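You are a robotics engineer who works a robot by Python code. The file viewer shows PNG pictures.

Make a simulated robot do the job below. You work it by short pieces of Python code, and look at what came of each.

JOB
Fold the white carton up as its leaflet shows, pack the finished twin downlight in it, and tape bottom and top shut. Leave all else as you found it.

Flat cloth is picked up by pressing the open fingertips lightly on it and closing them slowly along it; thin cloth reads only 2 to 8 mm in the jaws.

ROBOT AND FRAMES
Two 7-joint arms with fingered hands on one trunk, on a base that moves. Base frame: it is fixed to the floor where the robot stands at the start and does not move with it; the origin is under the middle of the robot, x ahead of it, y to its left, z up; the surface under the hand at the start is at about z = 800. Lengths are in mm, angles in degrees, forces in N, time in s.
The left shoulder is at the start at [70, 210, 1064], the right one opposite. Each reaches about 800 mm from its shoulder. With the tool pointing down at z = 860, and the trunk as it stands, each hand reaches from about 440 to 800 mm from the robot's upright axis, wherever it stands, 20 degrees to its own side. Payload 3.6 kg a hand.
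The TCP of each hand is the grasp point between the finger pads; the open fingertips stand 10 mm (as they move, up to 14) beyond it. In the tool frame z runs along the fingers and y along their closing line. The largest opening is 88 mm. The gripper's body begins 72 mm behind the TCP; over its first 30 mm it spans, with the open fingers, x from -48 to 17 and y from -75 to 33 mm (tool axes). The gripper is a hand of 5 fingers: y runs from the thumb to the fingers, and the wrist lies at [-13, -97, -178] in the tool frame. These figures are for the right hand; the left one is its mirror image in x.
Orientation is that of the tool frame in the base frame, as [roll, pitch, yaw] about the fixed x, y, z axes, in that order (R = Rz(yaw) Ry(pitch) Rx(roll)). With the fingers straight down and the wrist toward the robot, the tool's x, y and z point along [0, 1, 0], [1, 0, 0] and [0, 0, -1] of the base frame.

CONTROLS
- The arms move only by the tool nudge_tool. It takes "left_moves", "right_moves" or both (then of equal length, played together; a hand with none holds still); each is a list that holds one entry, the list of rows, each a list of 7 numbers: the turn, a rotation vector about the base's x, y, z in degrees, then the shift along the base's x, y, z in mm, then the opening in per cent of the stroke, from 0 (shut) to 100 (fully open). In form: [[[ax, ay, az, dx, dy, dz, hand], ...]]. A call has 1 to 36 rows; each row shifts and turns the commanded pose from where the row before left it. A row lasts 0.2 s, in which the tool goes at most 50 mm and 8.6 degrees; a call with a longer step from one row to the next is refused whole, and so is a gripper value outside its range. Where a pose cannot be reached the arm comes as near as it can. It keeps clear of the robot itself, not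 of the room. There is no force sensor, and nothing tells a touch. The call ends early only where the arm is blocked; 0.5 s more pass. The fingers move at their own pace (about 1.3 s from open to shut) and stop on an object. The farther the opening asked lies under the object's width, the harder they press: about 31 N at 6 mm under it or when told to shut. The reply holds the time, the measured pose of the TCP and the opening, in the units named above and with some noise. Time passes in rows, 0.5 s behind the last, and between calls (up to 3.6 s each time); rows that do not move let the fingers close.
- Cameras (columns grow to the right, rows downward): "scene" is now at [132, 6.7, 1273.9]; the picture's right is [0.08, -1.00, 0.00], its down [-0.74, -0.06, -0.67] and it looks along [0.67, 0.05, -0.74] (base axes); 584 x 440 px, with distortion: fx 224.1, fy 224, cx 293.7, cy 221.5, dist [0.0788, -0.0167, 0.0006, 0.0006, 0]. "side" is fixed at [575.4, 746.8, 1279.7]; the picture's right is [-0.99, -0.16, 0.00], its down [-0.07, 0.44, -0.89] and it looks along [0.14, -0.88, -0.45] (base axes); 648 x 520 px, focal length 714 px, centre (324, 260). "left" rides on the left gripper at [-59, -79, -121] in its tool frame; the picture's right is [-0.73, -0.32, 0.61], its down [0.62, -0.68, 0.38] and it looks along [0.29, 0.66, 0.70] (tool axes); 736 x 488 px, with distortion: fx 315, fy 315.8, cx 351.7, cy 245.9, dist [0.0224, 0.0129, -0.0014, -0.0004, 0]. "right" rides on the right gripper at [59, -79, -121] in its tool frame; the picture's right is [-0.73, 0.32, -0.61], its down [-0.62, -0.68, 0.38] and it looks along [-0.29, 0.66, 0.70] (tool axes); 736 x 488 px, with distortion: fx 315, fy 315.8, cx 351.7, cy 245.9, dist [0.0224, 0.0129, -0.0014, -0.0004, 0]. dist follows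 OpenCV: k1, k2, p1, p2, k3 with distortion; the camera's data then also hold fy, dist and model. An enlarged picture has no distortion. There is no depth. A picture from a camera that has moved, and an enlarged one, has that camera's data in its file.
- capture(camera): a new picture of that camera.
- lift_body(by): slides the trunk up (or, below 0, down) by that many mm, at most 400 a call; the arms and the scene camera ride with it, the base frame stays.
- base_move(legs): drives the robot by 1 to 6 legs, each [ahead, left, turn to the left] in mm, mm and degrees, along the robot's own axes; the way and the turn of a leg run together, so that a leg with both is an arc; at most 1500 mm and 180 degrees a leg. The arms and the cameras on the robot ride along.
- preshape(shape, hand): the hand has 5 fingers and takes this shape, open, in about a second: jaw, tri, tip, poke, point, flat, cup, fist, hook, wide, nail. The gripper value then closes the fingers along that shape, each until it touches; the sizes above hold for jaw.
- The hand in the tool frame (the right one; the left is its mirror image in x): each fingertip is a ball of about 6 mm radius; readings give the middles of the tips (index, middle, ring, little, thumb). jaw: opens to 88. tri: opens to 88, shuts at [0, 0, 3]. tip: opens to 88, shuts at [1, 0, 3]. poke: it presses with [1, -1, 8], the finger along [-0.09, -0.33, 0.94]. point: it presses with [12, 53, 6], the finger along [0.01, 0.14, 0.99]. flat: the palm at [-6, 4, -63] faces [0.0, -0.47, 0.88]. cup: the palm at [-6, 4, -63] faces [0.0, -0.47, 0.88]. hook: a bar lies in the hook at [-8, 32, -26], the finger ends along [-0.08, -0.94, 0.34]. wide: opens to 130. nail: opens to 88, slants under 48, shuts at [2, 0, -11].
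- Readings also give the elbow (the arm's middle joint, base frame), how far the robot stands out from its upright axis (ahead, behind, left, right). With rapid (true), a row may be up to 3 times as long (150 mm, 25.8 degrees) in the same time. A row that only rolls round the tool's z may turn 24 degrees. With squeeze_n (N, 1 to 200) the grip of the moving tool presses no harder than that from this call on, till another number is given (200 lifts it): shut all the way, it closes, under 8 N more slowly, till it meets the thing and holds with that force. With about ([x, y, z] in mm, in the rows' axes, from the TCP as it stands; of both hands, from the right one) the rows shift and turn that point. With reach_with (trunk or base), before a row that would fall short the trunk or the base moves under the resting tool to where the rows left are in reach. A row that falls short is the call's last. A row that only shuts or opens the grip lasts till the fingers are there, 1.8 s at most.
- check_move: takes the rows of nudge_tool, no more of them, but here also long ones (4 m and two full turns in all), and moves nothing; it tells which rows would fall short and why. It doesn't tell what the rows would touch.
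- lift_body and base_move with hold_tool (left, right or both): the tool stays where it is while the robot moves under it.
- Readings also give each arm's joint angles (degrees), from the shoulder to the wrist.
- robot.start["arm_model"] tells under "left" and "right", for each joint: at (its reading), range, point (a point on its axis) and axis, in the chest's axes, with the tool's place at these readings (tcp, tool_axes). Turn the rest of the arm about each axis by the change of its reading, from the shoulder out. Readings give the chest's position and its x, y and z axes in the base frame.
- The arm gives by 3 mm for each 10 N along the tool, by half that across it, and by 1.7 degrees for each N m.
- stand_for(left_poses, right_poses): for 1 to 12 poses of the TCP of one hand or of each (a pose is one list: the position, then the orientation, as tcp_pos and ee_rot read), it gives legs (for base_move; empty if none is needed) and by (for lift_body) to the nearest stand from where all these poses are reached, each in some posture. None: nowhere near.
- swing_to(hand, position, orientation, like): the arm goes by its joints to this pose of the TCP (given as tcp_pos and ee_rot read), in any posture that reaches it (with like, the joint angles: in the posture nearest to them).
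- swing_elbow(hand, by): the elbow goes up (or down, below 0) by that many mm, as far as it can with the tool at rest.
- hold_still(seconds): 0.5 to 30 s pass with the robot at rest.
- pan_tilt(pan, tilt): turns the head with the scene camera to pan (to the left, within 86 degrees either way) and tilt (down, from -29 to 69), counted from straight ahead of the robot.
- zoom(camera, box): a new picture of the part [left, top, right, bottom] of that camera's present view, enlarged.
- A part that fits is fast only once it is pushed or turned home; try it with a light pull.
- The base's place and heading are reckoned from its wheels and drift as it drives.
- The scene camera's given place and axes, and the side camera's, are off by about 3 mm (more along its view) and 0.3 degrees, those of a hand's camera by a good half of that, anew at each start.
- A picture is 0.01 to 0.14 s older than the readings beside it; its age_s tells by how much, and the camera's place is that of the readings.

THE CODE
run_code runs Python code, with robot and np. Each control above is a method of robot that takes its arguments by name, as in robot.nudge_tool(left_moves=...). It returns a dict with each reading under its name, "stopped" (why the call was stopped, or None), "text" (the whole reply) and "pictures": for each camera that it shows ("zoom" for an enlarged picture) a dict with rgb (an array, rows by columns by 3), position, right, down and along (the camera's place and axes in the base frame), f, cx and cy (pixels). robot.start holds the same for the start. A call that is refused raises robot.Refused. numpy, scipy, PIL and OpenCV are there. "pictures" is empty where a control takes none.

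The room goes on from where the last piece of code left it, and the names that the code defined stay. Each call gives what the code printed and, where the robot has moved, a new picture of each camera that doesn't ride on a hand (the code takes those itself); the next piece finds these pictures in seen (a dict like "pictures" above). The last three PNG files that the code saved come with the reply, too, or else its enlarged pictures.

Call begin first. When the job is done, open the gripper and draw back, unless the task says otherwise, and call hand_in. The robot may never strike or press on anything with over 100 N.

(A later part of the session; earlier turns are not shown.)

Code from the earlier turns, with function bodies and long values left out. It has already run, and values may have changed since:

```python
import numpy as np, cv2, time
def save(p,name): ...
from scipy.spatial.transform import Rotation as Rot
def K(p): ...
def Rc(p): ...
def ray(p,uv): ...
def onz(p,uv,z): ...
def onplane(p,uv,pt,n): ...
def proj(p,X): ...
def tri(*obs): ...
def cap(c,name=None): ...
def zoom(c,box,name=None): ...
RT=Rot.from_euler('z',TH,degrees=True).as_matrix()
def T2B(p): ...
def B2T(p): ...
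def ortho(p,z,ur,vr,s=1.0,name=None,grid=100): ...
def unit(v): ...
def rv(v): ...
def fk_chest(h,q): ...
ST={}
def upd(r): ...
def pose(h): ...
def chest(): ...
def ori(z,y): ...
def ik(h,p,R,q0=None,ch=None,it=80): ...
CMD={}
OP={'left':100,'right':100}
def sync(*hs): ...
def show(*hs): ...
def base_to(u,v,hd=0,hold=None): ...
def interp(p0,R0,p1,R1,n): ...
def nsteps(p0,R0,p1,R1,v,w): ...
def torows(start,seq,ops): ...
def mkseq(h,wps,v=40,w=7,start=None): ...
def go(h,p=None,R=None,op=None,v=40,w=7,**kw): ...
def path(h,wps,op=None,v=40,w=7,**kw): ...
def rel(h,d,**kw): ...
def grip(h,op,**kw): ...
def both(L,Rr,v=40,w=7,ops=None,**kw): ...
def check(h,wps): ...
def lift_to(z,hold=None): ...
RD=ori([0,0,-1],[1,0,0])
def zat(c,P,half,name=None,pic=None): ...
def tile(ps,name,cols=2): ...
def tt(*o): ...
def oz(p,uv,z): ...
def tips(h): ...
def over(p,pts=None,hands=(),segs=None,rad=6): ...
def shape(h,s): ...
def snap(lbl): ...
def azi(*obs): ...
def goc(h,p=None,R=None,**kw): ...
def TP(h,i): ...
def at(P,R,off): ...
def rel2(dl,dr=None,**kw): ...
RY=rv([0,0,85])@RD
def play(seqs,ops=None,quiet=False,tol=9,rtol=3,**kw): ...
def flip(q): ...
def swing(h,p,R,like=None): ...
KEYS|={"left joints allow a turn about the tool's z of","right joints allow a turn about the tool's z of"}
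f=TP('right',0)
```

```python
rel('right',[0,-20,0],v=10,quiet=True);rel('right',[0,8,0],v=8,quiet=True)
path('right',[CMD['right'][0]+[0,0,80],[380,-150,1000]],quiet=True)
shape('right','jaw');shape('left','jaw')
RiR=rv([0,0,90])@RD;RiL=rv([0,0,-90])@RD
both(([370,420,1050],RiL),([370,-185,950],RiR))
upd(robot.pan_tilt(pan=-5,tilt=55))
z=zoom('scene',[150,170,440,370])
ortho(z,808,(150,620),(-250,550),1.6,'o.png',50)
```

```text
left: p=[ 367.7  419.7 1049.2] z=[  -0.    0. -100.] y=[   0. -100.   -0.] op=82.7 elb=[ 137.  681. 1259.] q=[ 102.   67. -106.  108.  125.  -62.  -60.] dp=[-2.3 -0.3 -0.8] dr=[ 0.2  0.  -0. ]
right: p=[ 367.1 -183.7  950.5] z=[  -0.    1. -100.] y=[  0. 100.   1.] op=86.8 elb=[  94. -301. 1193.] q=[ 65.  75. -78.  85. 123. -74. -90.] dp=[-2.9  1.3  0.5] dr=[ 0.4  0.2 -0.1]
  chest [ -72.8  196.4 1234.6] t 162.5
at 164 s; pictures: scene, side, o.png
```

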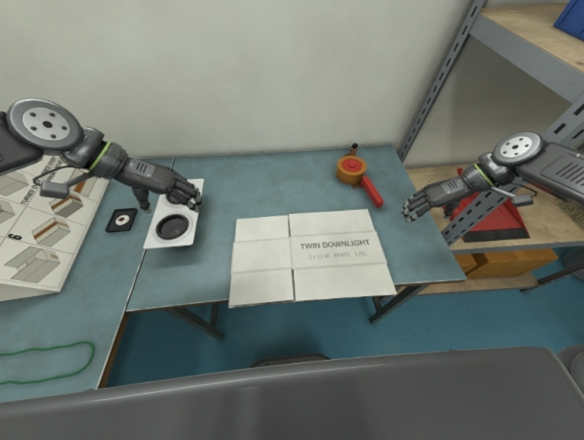

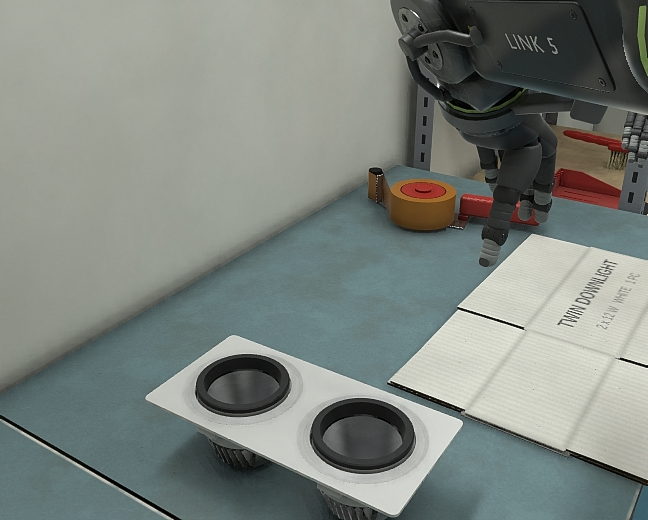

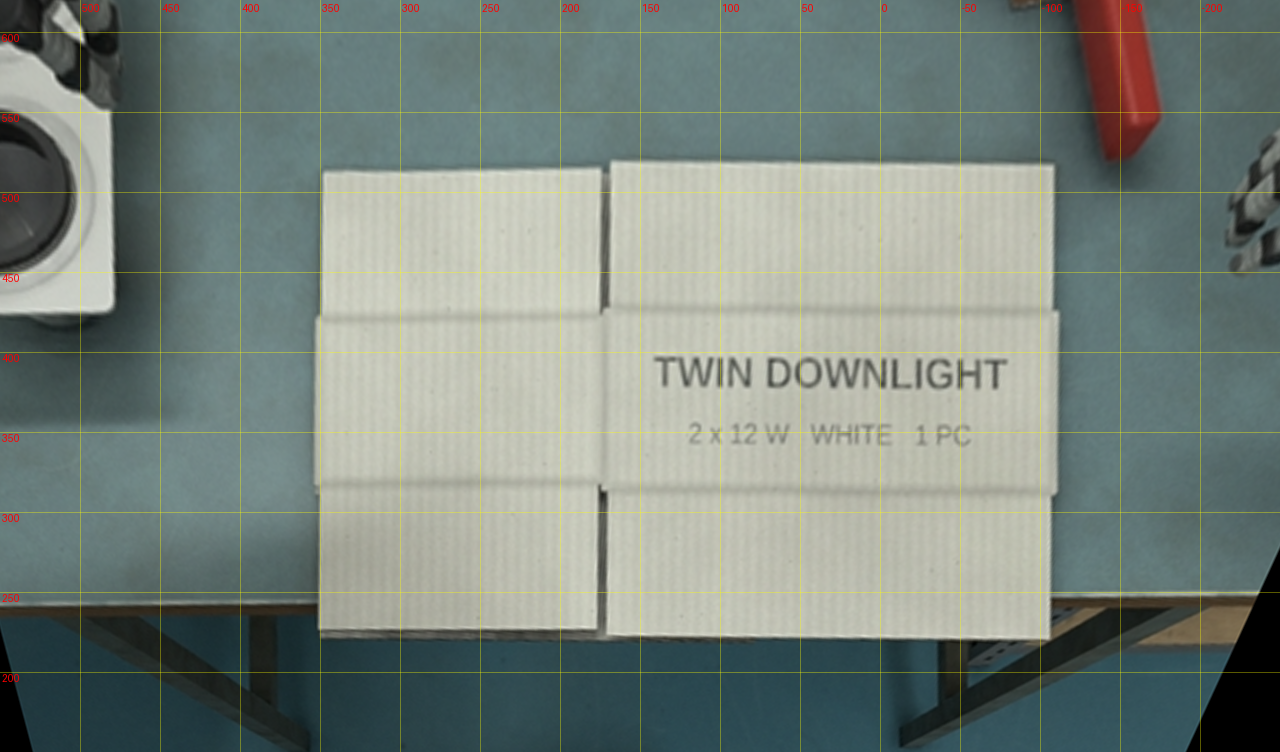

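```python
both(([360,410,900],RiL),([360,-168,900],RiR),ops={'left':60,'right':60},quiet=True);sync()
fl=TP('left',1);fr=TP('right',1);print(fl,fr)
both((at([369,367,820],RiL,fl),RiL),(at([369,-123,825],RiR,fr),RiR),v=15,quiet=True);sync()
both((at([369,365,807],RiL,fl),RiL),(at([369,-121,810],RiR,fr),RiR),v=5)
print(tips('left'),tips('right'))
a=zat('scene',[369,353,815],48);b=zat('scene',[369,-110,815],48);c=zat('side',[369,353,830],80);d=zat('side',[369,-110,830],70)
tile([over(x,hands=['left','right']) for x in (a,b,c,d)],'t.png')
```

```text
[ 9.4 33.7  2.7] [-8.4 30.8  2.9]
left: p=[362.4 398.7 810.5] z=[   0.   -1. -100.] y=[  -0. -100.    1.] op=52.5 elb=[ 182.  641. 1156.] q=[  73.   54. -111.   92.  122.  -37.  -79.] dp=[ 2.8 -0.   0.8] dr=[-0.3 -0.2 -0. ]
right: p=[ 362.1 -151.   813.3] z=[  -0.    0. -100.] y=[ -0. 100.   0.] op=52.9 elb=[ 120. -277. 1135.] q=[ 52.  65. -81.  77. 122. -60. -98.] dp=[1.5 0.8 0.4] dr=[0.1 0.  0.2]
  chest [ -73.9  197.6 1226.8] t 167.9
[[357.1 366.9 807.1]
 [371.5 367.2 808.2]
 [386.2 366.2 811.1]
 [398.3 364.  821. ]
 [362.7 432.3 808.4]] [[ 357.1 -119.7  809.5]
 [ 371.1 -119.2  810.4]
 [ 385.1 -117.7  813.1]
 [ 396.5 -118.   823.2]
 [ 362.1 -183.6  811. ]]
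at 168 s; pictures: scene, side, t.png
```

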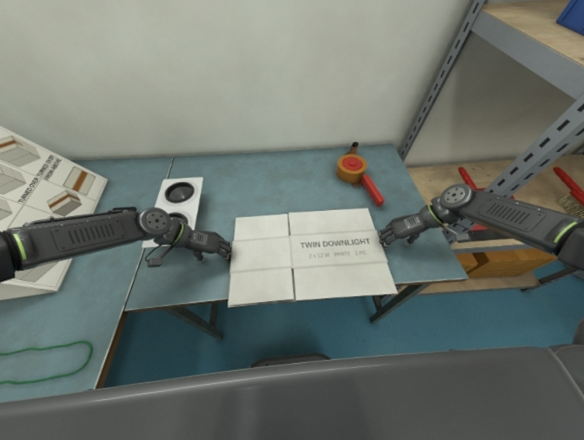

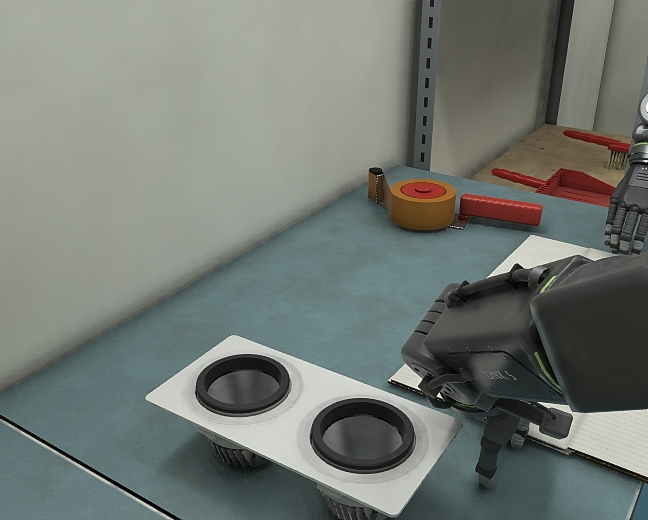

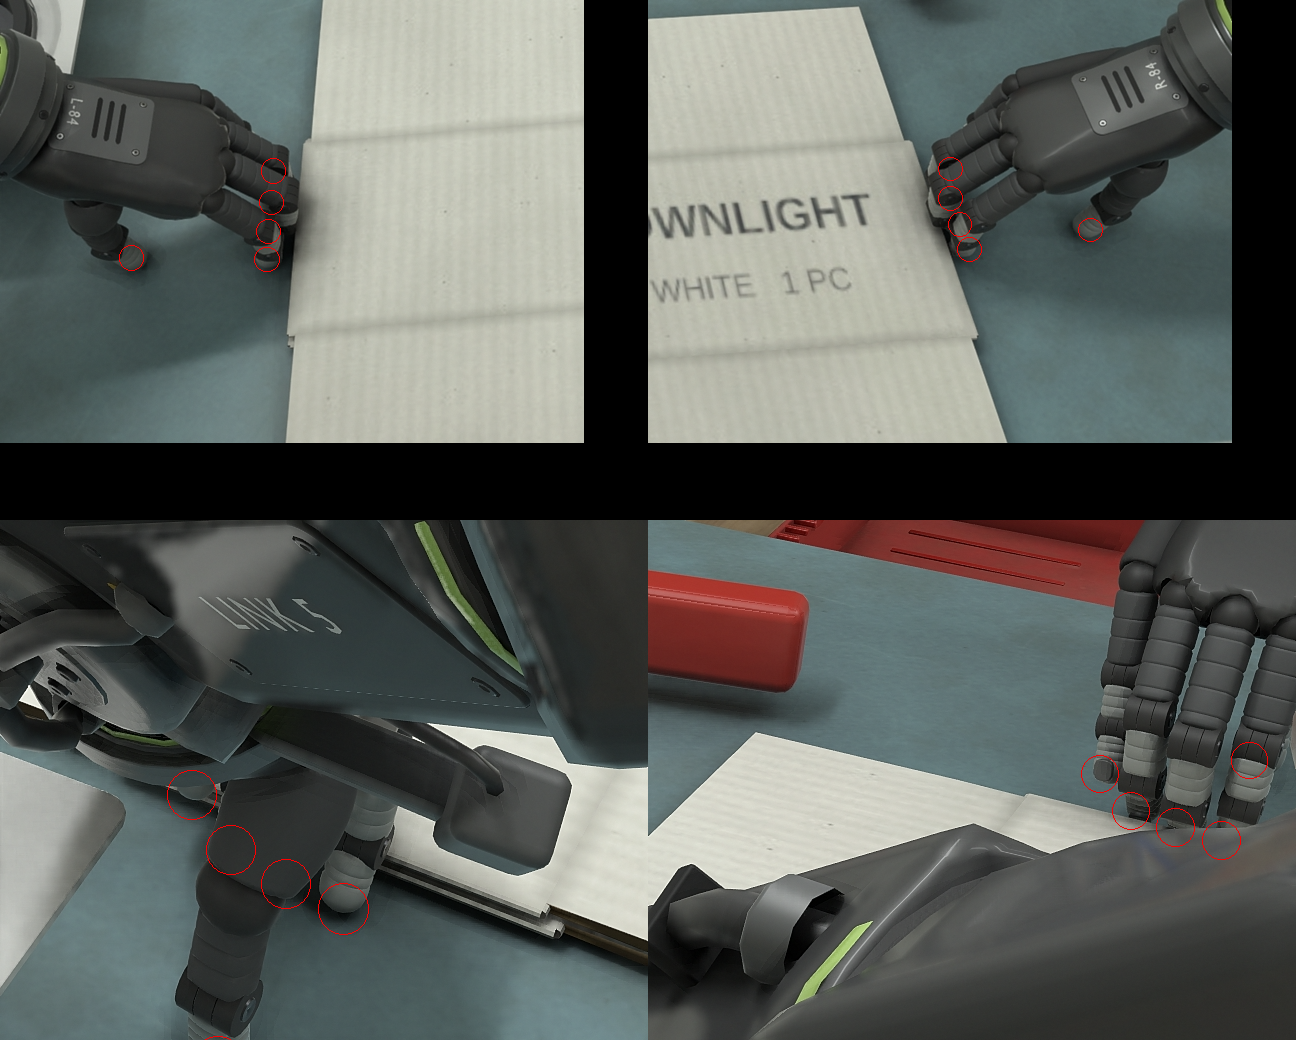

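```python
rel2([0,-8,-1],[0,5,0],v=3,quiet=True)
ims=[]
def look2():
    a=zat('scene',[330,330,815],60);b=zat('scene',[330,-80,815],60);return [over(x,hands=['left','right']) for x in (a,b)]
ims+=look2();print(tips('left')[:3],tips('right')[:3])
rel2([0,-1,0],[0,4,3],v=2)
ims+=look2();print(tips('left')[:3],tips('right')[:3])
tile(ims,'t.png')
```

```text
[[355.9 359.6 805.7]
 [369.1 361.3 806.9]
 [385.  359.  809.7]] [[ 357.4 -114.4  811.5]
 [ 372.1 -116.6  813.1]
 [ 385.3 -112.4  815.2]]
left: p=[360.6 390.4 809.6] z=[   1.   -1. -100.] y=[  -0. -100.    1.] op=45.3 elb=[ 186.  639. 1154.] q=[  73.   53. -112.   93.  121.  -36.  -78.] dp=[1.  0.7 0.9] dr=[-0.4 -0.4 -0. ]
right: p=[ 364.  -142.8  818. ] z=[   0.    0. -100.] y=[ -0. 100.   0.] op=52.6 elb=[ 120. -281. 1136.] q=[ 52.  65. -81.  79. 122. -59. -96.] dp=[ 3.4 -0.   2.1] dr=[ 0.1 -0.1  0.1]
  chest [ -74.3  197.4 1227.8] t 170.3
[[355.4 361.7 807.1]
 [369.4 362.7 806.9]
 [383.3 360.2 809.3]] [[ 359.1 -111.5  814.1]
 [ 373.  -111.5  814.7]
 [ 387.1 -109.6  817.8]]
at 170 s; pictures: scene, side, t.png
```

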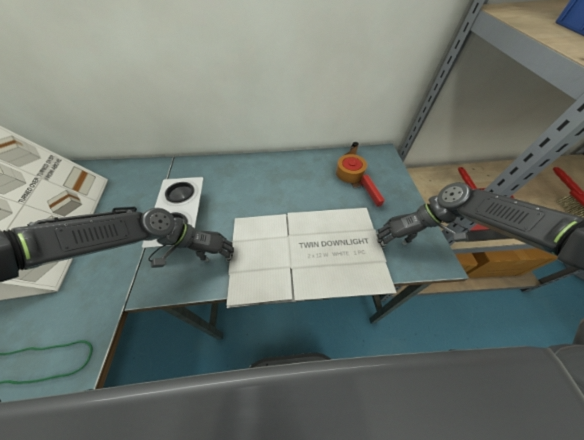

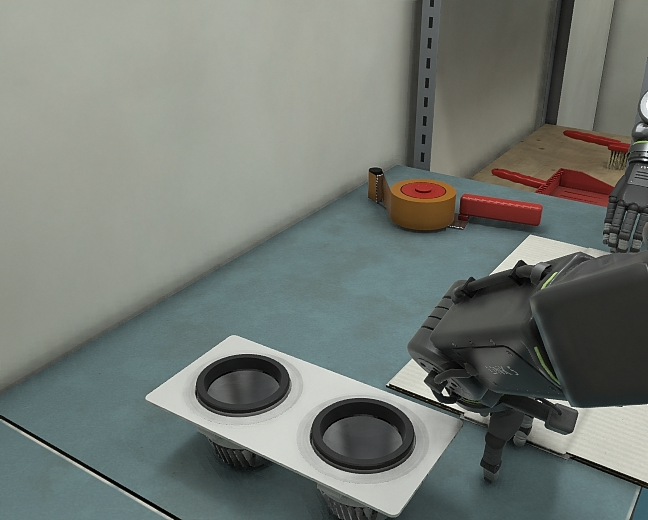

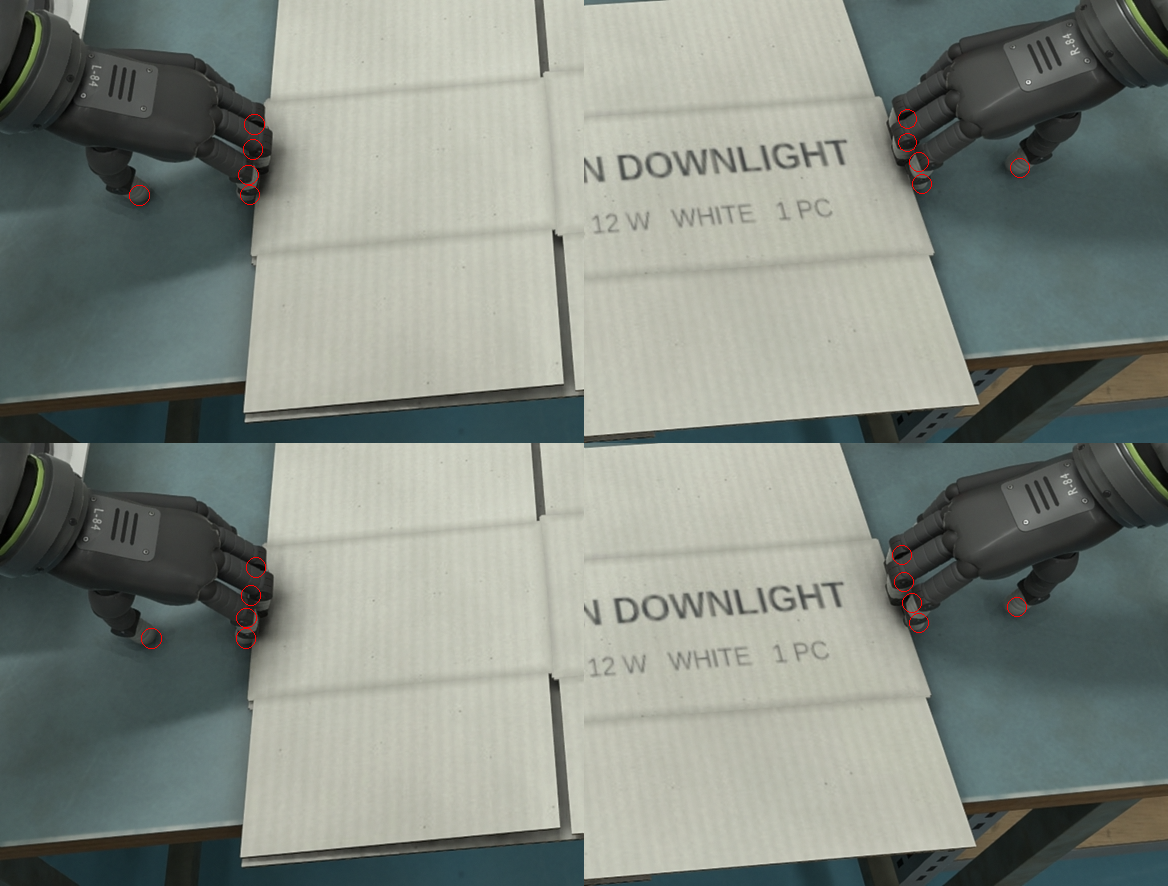

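```python
rel2([0,0,0],[0,0,-3],v=2,quiet=True)
ims=[]
for k in range(2):
    rel2([0,-1,0],[0,3,0],v=2)
    ims+=look2();print(tips('left'),tips('right'))
tile(ims,'t.png')
```

```text
left: p=[359.2 390.  809.3] z=[   1.   -1. -100.] y=[   0. -100.    1.] op=50.6 elb=[ 185.  640. 1158.] q=[  73.   53. -112.   93.  122.  -36.  -78.] dp=[-0.4  1.3  0.6] dr=[-0.5 -0.3  0.2]
right: p=[ 362.7 -140.9  819.2] z=[   1.   -0. -100.] y=[  1. 100.  -0.] op=50.0 elb=[ 118. -282. 1138.] q=[ 52.  66. -81.  79. 122. -58. -96.] dp=[ 2.1 -1.1  6.3] dr=[-0.  -0.4 -0.3]
  chest [ -74.8  199.  1226.1] t 172.5
[[353.8 359.  806.2]
 [368.2 360.5 806. ]
 [383.3 357.5 810.2]
 [395.2 355.4 820. ]
 [359.2 422.6 807. ]] [[ 358.  -110.9  814.5]
 [ 371.8 -111.   817. ]
 [ 386.  -107.8  819.1]
 [ 399.4 -107.   829.9]
 [ 362.5 -173.5  817. ]]
left: p=[361.  390.6 809.7] z=[   1.   -1. -100.] y=[   1. -100.    1.] op=50.0 elb=[ 185.  640. 1158.] q=[  73.   54. -112.   93.  121.  -36.  -77.] dp=[1.4 2.9 1. ] dr=[-0.4 -0.3  0.3]
right: p=[ 362.7 -140.6  819.1] z=[   0.   -0. -100.] y=[  1. 100.  -0.] op=50.1 elb=[ 118. -282. 1138.] q=[ 52.  66. -81.  80. 121. -58. -96.] dp=[ 2.1 -3.8  6.2] dr=[-0.1 -0.2 -0.4]
  chest [ -76.6  196.9 1227.1] t 173.5
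[[355.7 359.6 806.6]
 [370.1 361.1 806.4]
 [384.3 358.2 809.9]
 [397.  356.1 820.3]
 [360.9 423.2 807.5]] [[ 357.4 -111.6  815. ]
 [ 371.7 -112.   815.6]
 [ 385.6 -108.7  819.5]
 [ 398.8 -105.5  829.2]
 [ 362.4 -173.2  817. ]]
at 174 s; pictures: scene, side, t.png
```

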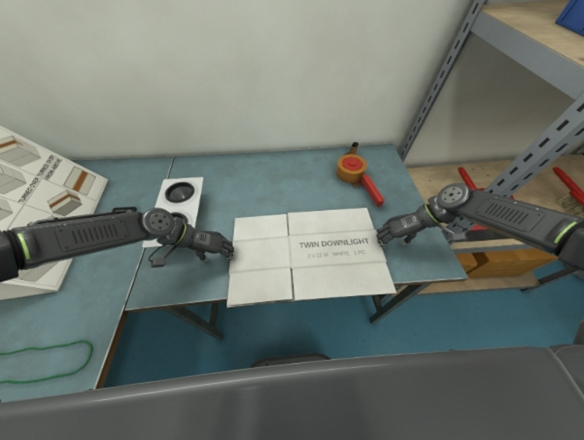

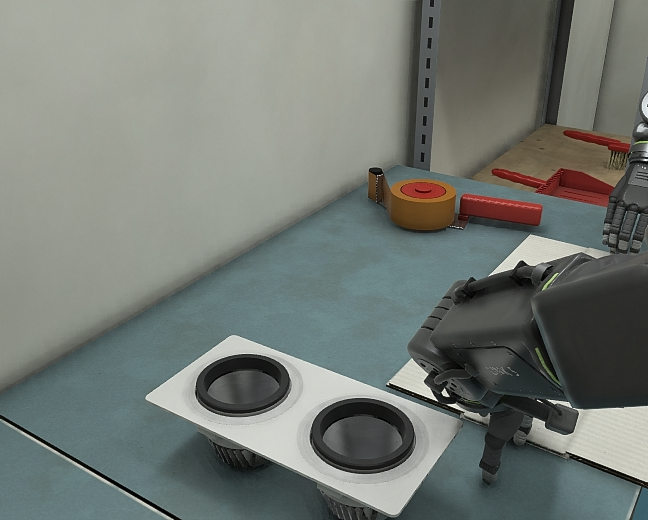

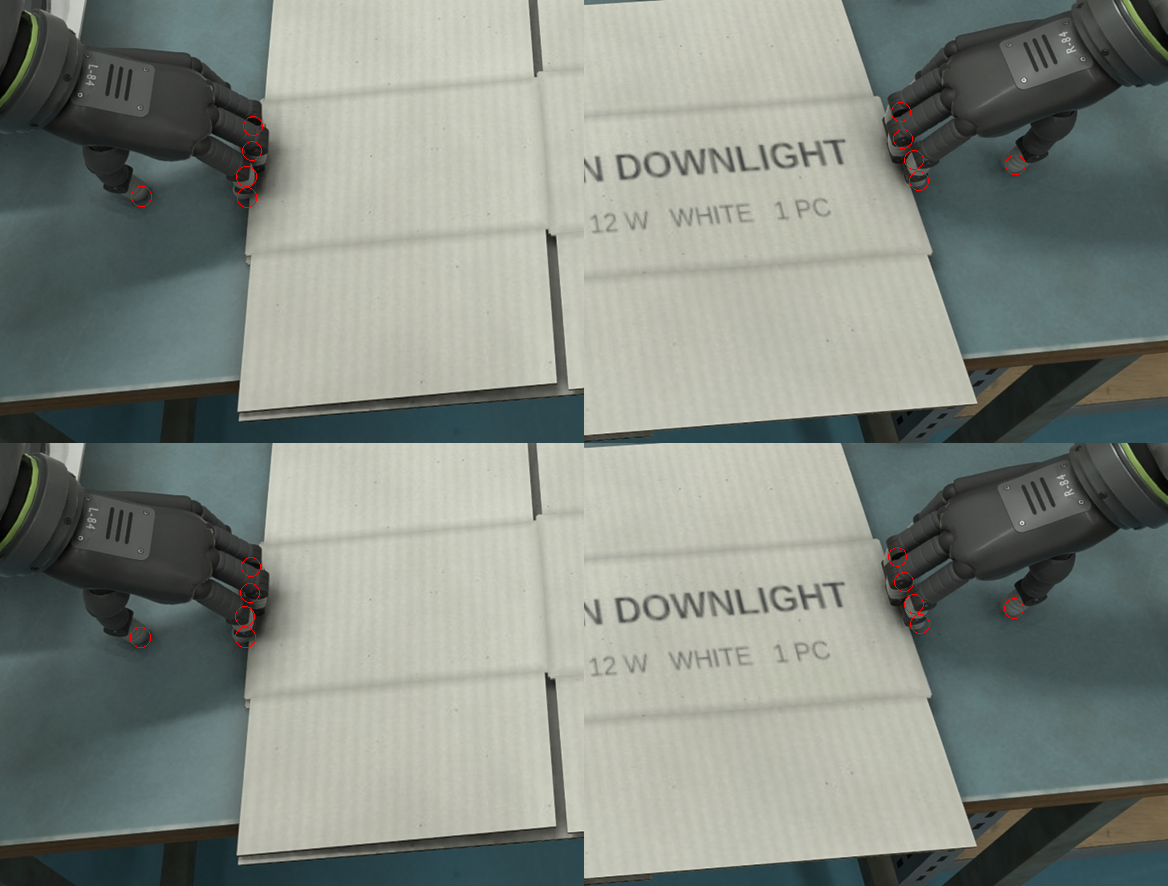

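```python
a=zat('right',tips('right')[0],110);b=zat('left',tips('left')[0],110);d=zat('side',[380,-110,815],54)
e=zat('scene',[225,130,810],70)
tile([over(a,hands=['right']),over(b,hands=['left']),over(d,hands=['right']),e],'t.png')
```

```text
at 174 s; pictures: t.png
```

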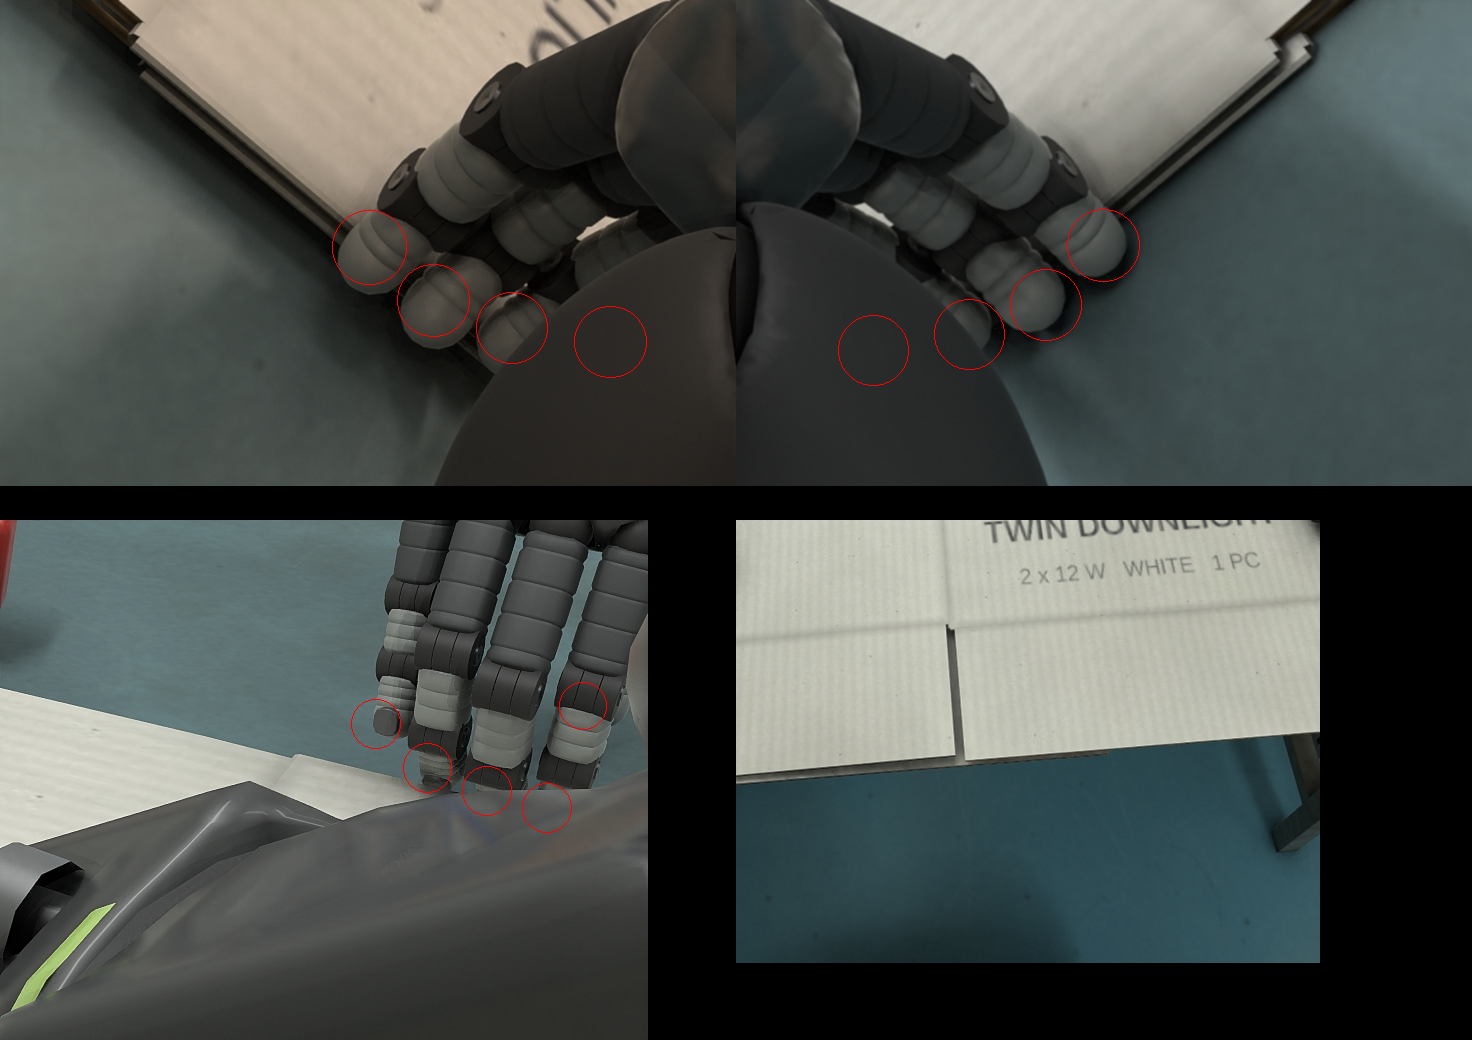

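```python
rel2([0,2,0],[0,-25,10],v=8,quiet=True);rel('right',[0,-10,50],quiet=True)
shape('right','point');upd(robot.hold_still(seconds=1));sync('right')
RS=rv([15,0,0])@RiR;print(RS[:,2])
f=TP('right',0)
goc('right',at([369,-128,830],RS,f),RS,quiet=True)
f=TP('right',0);go('right',at([369,-122,807],RS,f),v=5)
print(tips('right'))
a=zat('right',tips('right')[0],110);d=zat('side',[380,-110,815],54);b=zat('scene',[369,-110,815],48);e=zat('scene',[225,130,810],70)
tile([over(a,hands=['right']),over(d,hands=['right']),over(b,hands=['right']),e],'t.png')
```

```text
[ 0.   0.3 -1. ]
right: p=[ 380.2 -173.5  795.3] z=[  0.  27. -96.] y=[ 0. 96. 27.] op=0.3 elb=[ 153. -245. 1094.] q=[  48.   54.  -76.   46.  140.  -78. -121.] dp=[-0.5 -0.8  2.2] dr=[ 0.5 -0.2 -0.3]
  chest [ -74.9  196.4 1225.3] t 183.0
[[ 368.9 -122.5  808.1]
 [ 388.8 -192.1  840.3]
 [ 400.8 -195.5  844.2]
 [ 410.5 -197.1  847.6]
 [ 365.3 -154.1  824.5]]
at 183 s; pictures: scene, side, t.png
```

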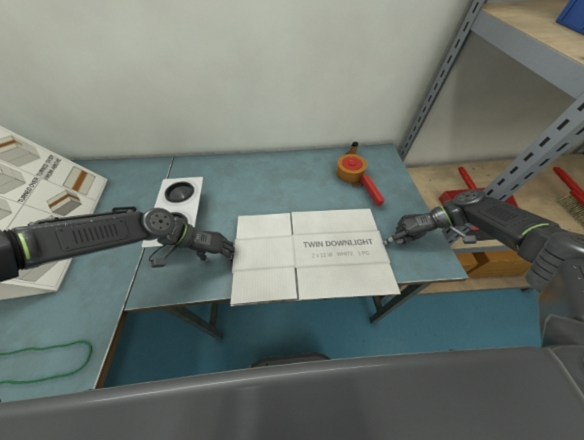

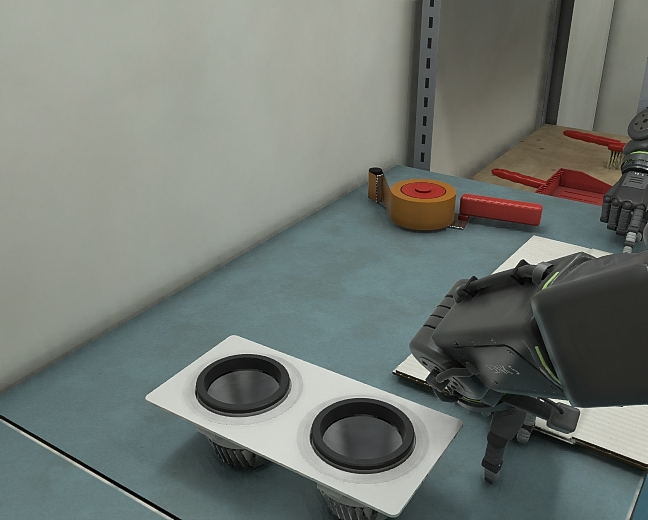

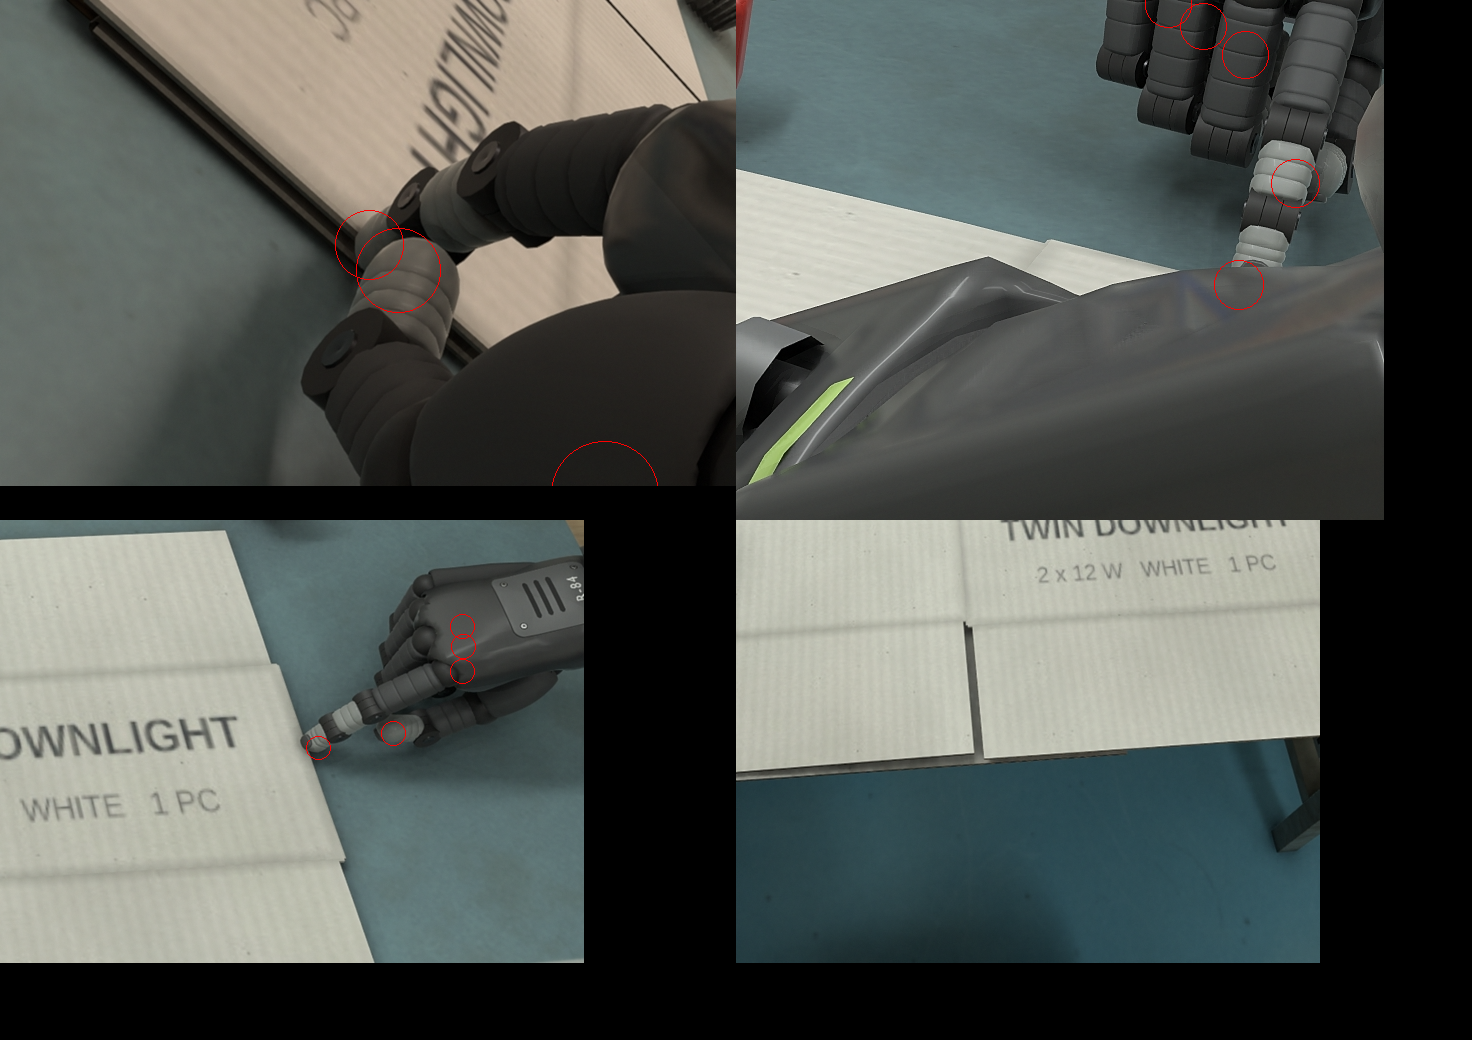

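```python
rel('right',[0,10,0],v=3);print(tips('right')[0],tips('left')[:2])
ims=[]
def look3():
    a=zat('scene',[300,230,820],85);b=zat('scene',[330,-80,815],60);return [over(x,hands=['left','right']) for x in (a,b)]
ims+=look3()
rel('right',[0,5,3],v=2);print(tips('right')[0],tips('left')[:2])
rel('right',[0,2,12],v=3);print(tips('right')[0],tips('left')[:2])
ims+=look3()
tile(ims,'t.png')
```

```text
right: p=[ 381.  -166.6  798.8] z=[  0.  28. -96.] y=[ 1. 96. 28.] op=80.5 elb=[ 151. -243. 1092.] q=[  48.   54.  -75.   48.  140.  -78. -120.] dp=[ 0.3 -3.8  5.7] dr=[ 1.1 -0.1 -0.4]
  chest [ -75.5  197.3 1225.9] t 184.4
[ 370.3 -119.3  811.2] [[355.  356.7 807.9]
 [368.5 359.3 807.1]]
right: p=[ 381.1 -157.6  794.3] z=[  0.  26. -97.] y=[ 0. 97. 26.] op=0.2 elb=[ 148. -246. 1098.] q=[  47.   55.  -76.   52.  139.  -74. -118.] dp=[ 0.4  0.1 -1.8] dr=[-0.2 -0.1 -0.1]
  chest [ -73.7  197.  1225.9] t 185.8
[369.5 -98.1 814.9] [[354.  357.2 806.6]
 [367.6 347.5 806.3]]
right: p=[ 380.4 -154.2  806.2] z=[  1.  25. -97.] y=[ 1. 97. 25.] op=80.4 elb=[ 143. -253. 1104.] q=[  48.   57.  -75.   56.  138.  -73. -116.] dp=[-0.3  1.5 -1.9] dr=[-0.3 -0.2 -0.4]
  chest [ -73.8  196.9 1226. ] t 187.5
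[ 369.5 -107.3  817.1] [[353.2 358.1 805.8]
 [366.8 358.  807.3]]
at 187 s; pictures: scene, side, t.png
```

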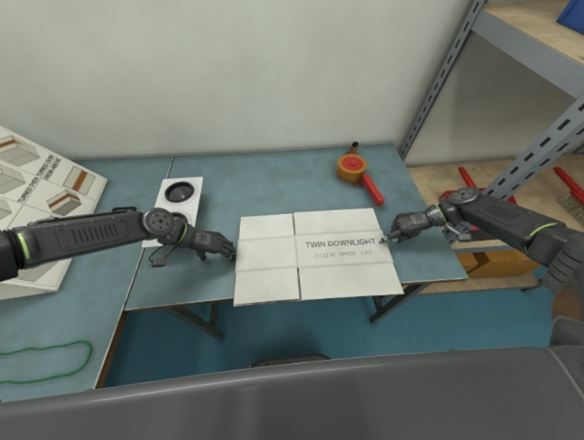

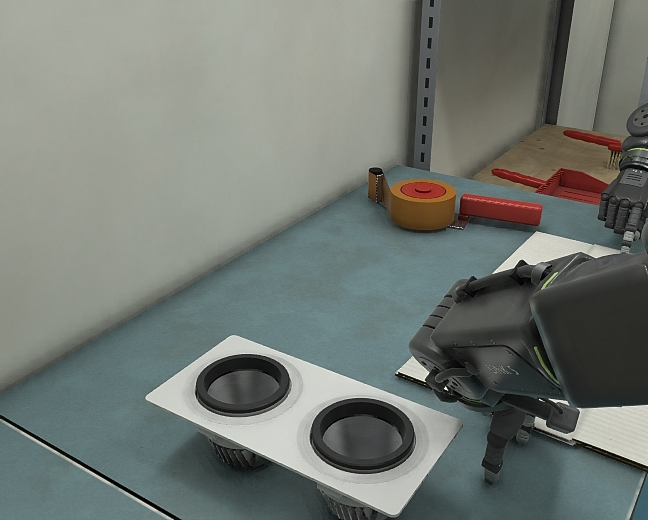

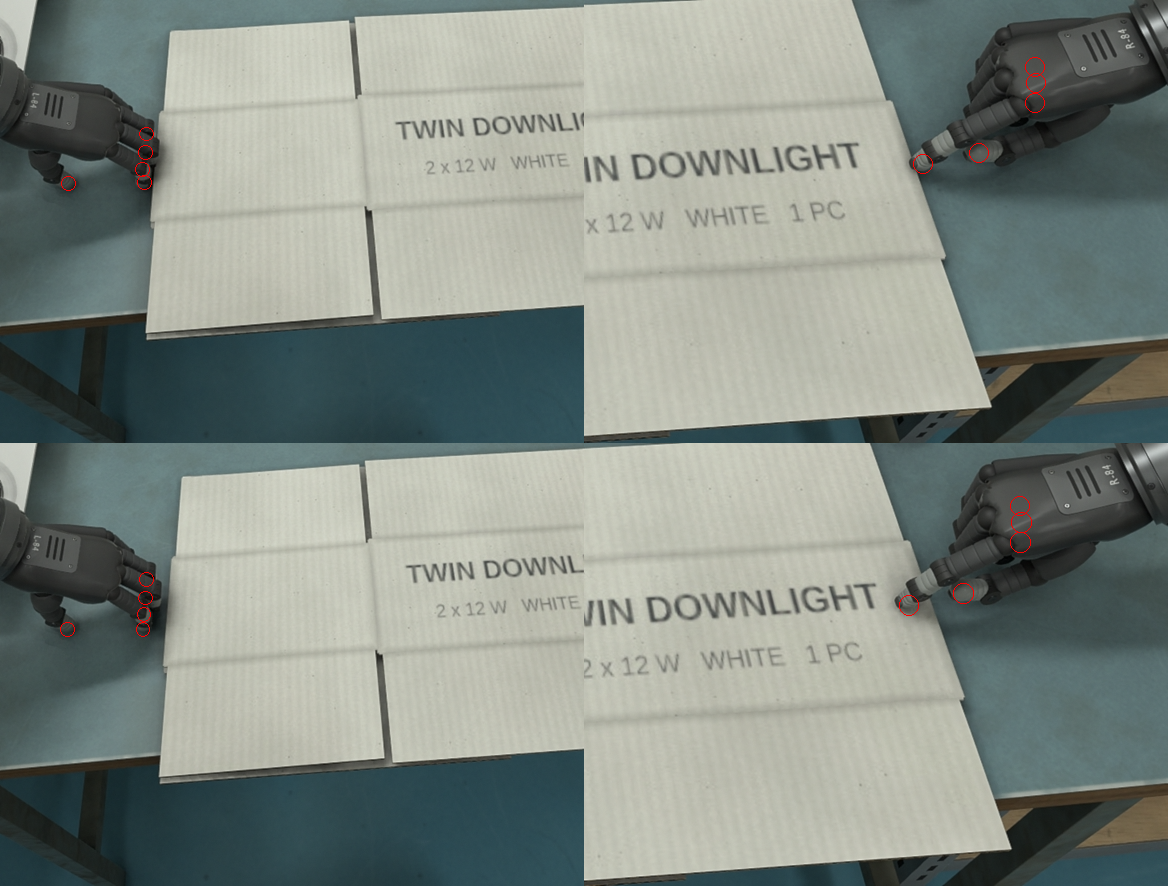

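```python
rel('right',[0,0,50],v=15,quiet=True);shape('right','jaw');upd(robot.hold_still(seconds=1));sync('right')
RS=rv([0,0,62])@rv([0,-28,0])@RD;print(RS[:,2])
f=TP('right',4)
check('right',[(at([369,-150,850],RS,f),RS),at([369,-150,806],RS,f),at([369,-100,850],RS,f),at([369,80,980],RS,f)])
goc('right',at([369,-150,850],RS,f),RS)
z=zoom('scene',[190,180,440,340])
ortho(z,808,(200,560),(-200,420),2,'o.png',50)
```

```text
[ 0.2  0.4 -0.9]
right every row is in reach
right fingertips at the last pose, as now bent (base frame): [[435.0, -20.0, 1027.0], [445.0, -30.0, 1027.0], [453.0, -42.0, 1029.0], [455.0, -58.0, 1043.0], [369.0, -78.0, 981.0]]
right: p=[ 389.1 -110.   875.8] z=[ 22.  42. -88.] y=[41. 78. 47.] op=80.7 elb=[  67. -296. 1133.] q=[  30.   72.  -59.   86.  157.  -44. -106.] dp=[-0.4  1.1  0.7] dr=[0.3 0.1 0.1]
  chest [ -74.6  197.6 1226.5] t 194.2
at 195 s; pictures: scene, side, o.png
```

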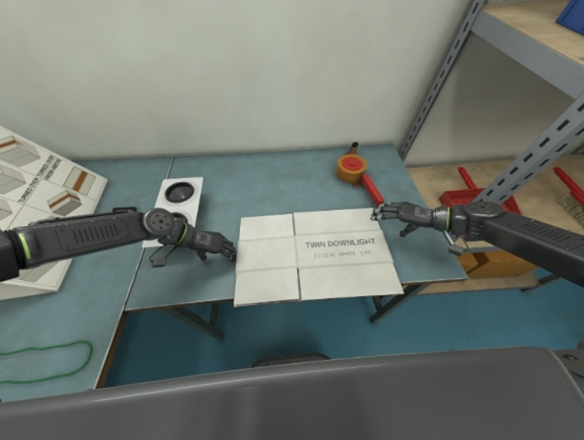

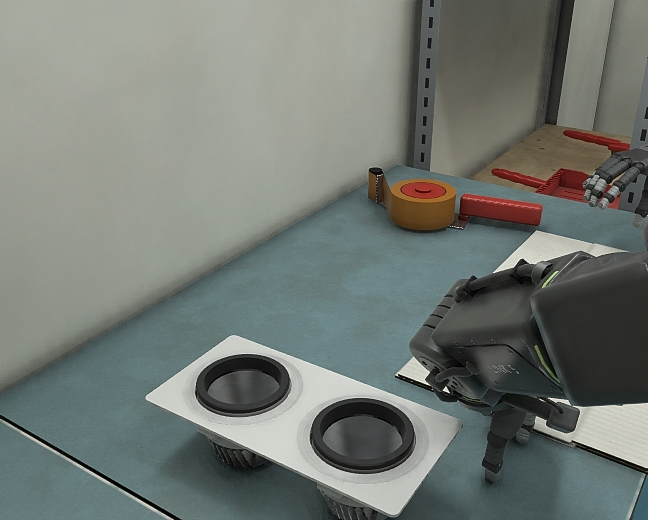

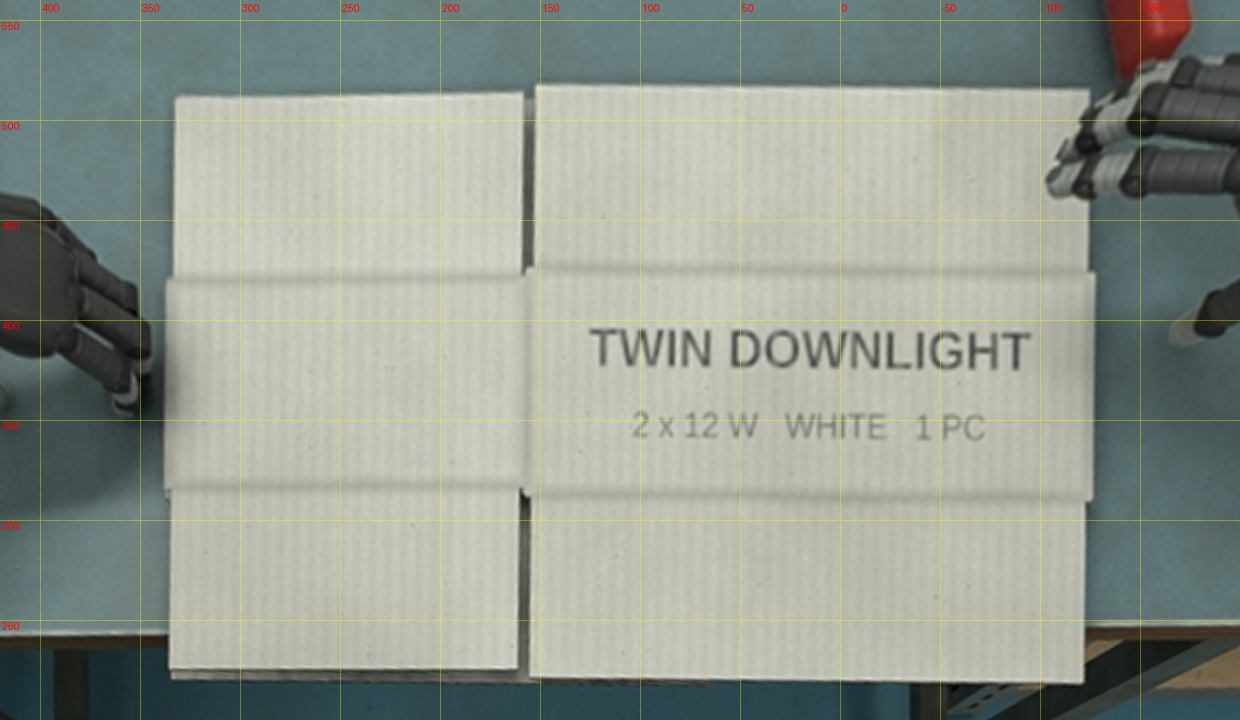

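```python
f=TP('right',4)
go('right',at([367,-150,815],RS,f),v=10,quiet=True);sync('right');print(tips('right')[4])
for k in range(6):
    rel('right',[0,0,-2.2],v=3,quiet=True);print(CMD['right'][0][2].round(1),pose('right')[0][2].round(1),tips('right')[4],TP('right',4))
    if pose('right')[0][2]-CMD['right'][0][2]>1.6: break
a=zat('right',tips('right')[4],130);b=zat('scene',[369,-130,815],48)
tile([over(a,hands=['right']),over(b,hands=['right'])],'t.png')
```

```text
[ 367.3 -149.2  815.2]
838.2 838.5 [ 367.5 -150.   813.3] [ -0.2 -50.6   1.5]
836.0 837.0 [ 366.3 -150.5  811.8] [ -0.2 -50.6   1.5]
833.8 832.8 [ 368.  -149.5  807.6] [ -0.2 -50.6   1.5]
831.6 831.8 [ 367.8 -149.1  806.6] [ -0.2 -50.6   1.5]
829.4 831.8 [ 367.3 -150.1  808. ] [ -0.9 -50.6   0.2]
at 207 s; pictures: scene, side, t.png
```

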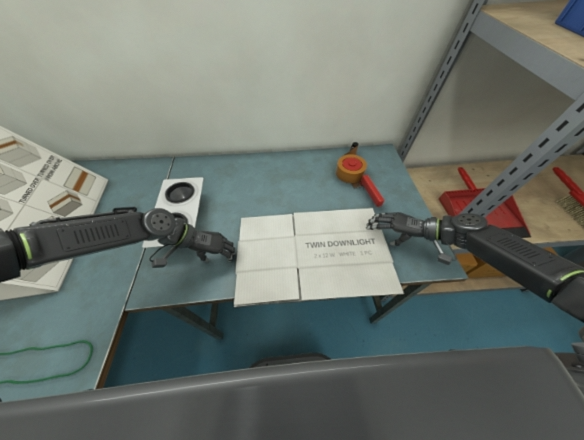

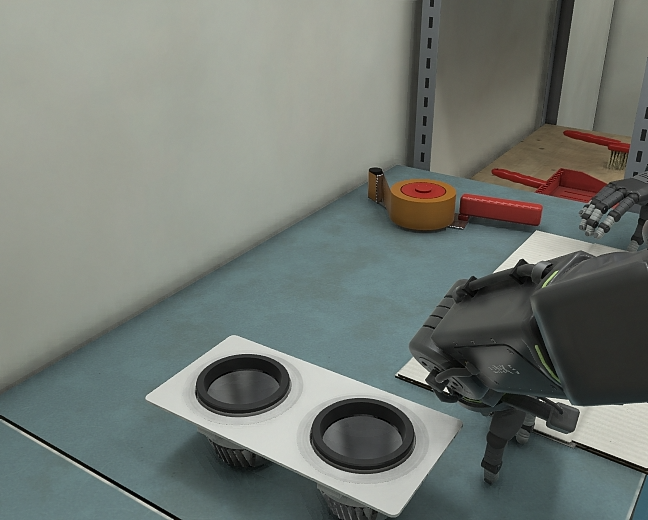

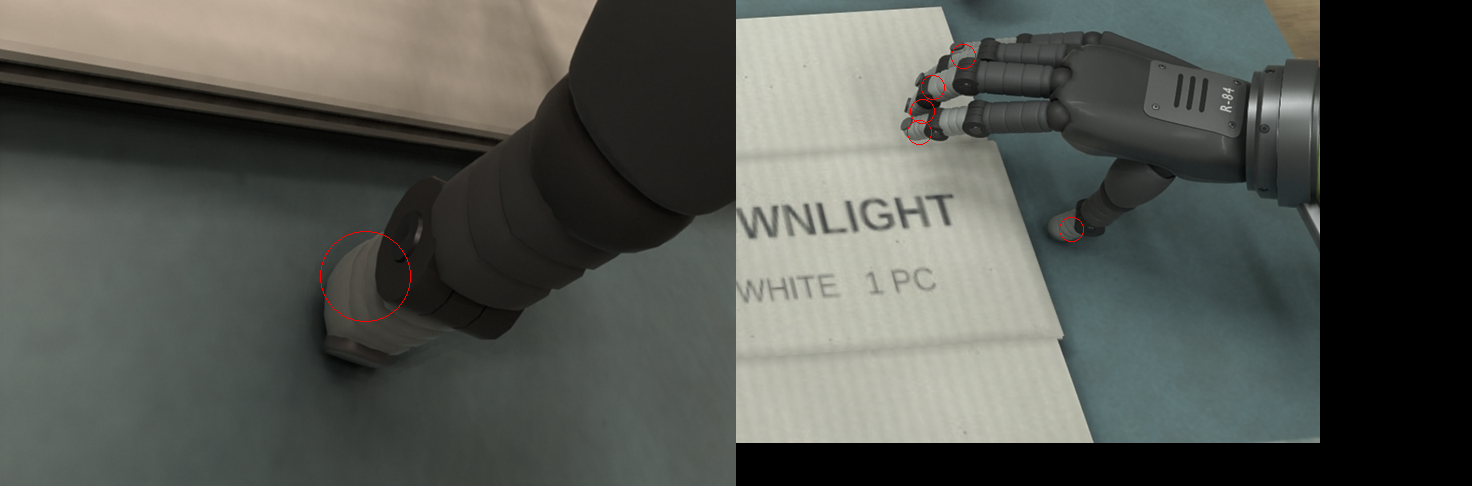

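```python
rel('right',[0,0,3.2],v=3,quiet=True)
rel('right',[0,24,0],v=4);print(tips('right')[4],tips('left')[:2])
for k in range(2):
    rel('right',[0,4,0],v=2);print(tips('right')[4],TP('right',4),tips('left')[:2])
a=zat('right',tips('right')[4],130)
tile([over(a,hands=['right'])]+look3(),'t.png')
```

```text
right: p=[386.1 -87.1 831.7] z=[ 22.  42. -88.] y=[41. 78. 47.] op=79.2 elb=[  58. -274. 1081.] q=[  16.   62.  -42.   83.  143.  -44. -101.] dp=[-1.5 -0.8 -0.9] dr=[0. 0. 0.]
  chest [ -74.4  196.9 1227.7] t 211.9
[ 364.5 -126.6  806.7] [[355.5 355.5 807.2]
 [369.5 356.2 807.8]]
right: p=[386.6 -83.  831.2] z=[ 22.  42. -88.] y=[41. 78. 47.] op=75.0 elb=[  61. -274. 1076.] q=[  16.   62.  -42.   83.  143.  -44. -101.] dp=[-1.  -0.7 -1.4] dr=[0. 0. 0.]
  chest [ -74.4  197.1 1227.8] t 213.5
[ 367.4 -117.5  808.7] [  0.9 -45.4   1.2] [[355.5 355.7 807.2]
 [369.5 356.4 807.8]]
right: p=[387.1 -79.1 831.8] z=[ 22.  42. -88.] y=[41. 78. 47.] op=76.4 elb=[  61. -274. 1076.] q=[  16.   62.  -42.   84.  142.  -43. -100.] dp=[-0.5 -0.7 -0.8] dr=[0. 0. 0.]
  chest [ -74.3  197.3 1227.7] t 214.8
[ 367.5 -115.6  808.1] [  0.3 -47.8   1.3] [[355.6 356.1 807.1]
 [369.6 356.8 807.7]]
at 219 s; pictures: scene, side, t.png
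```

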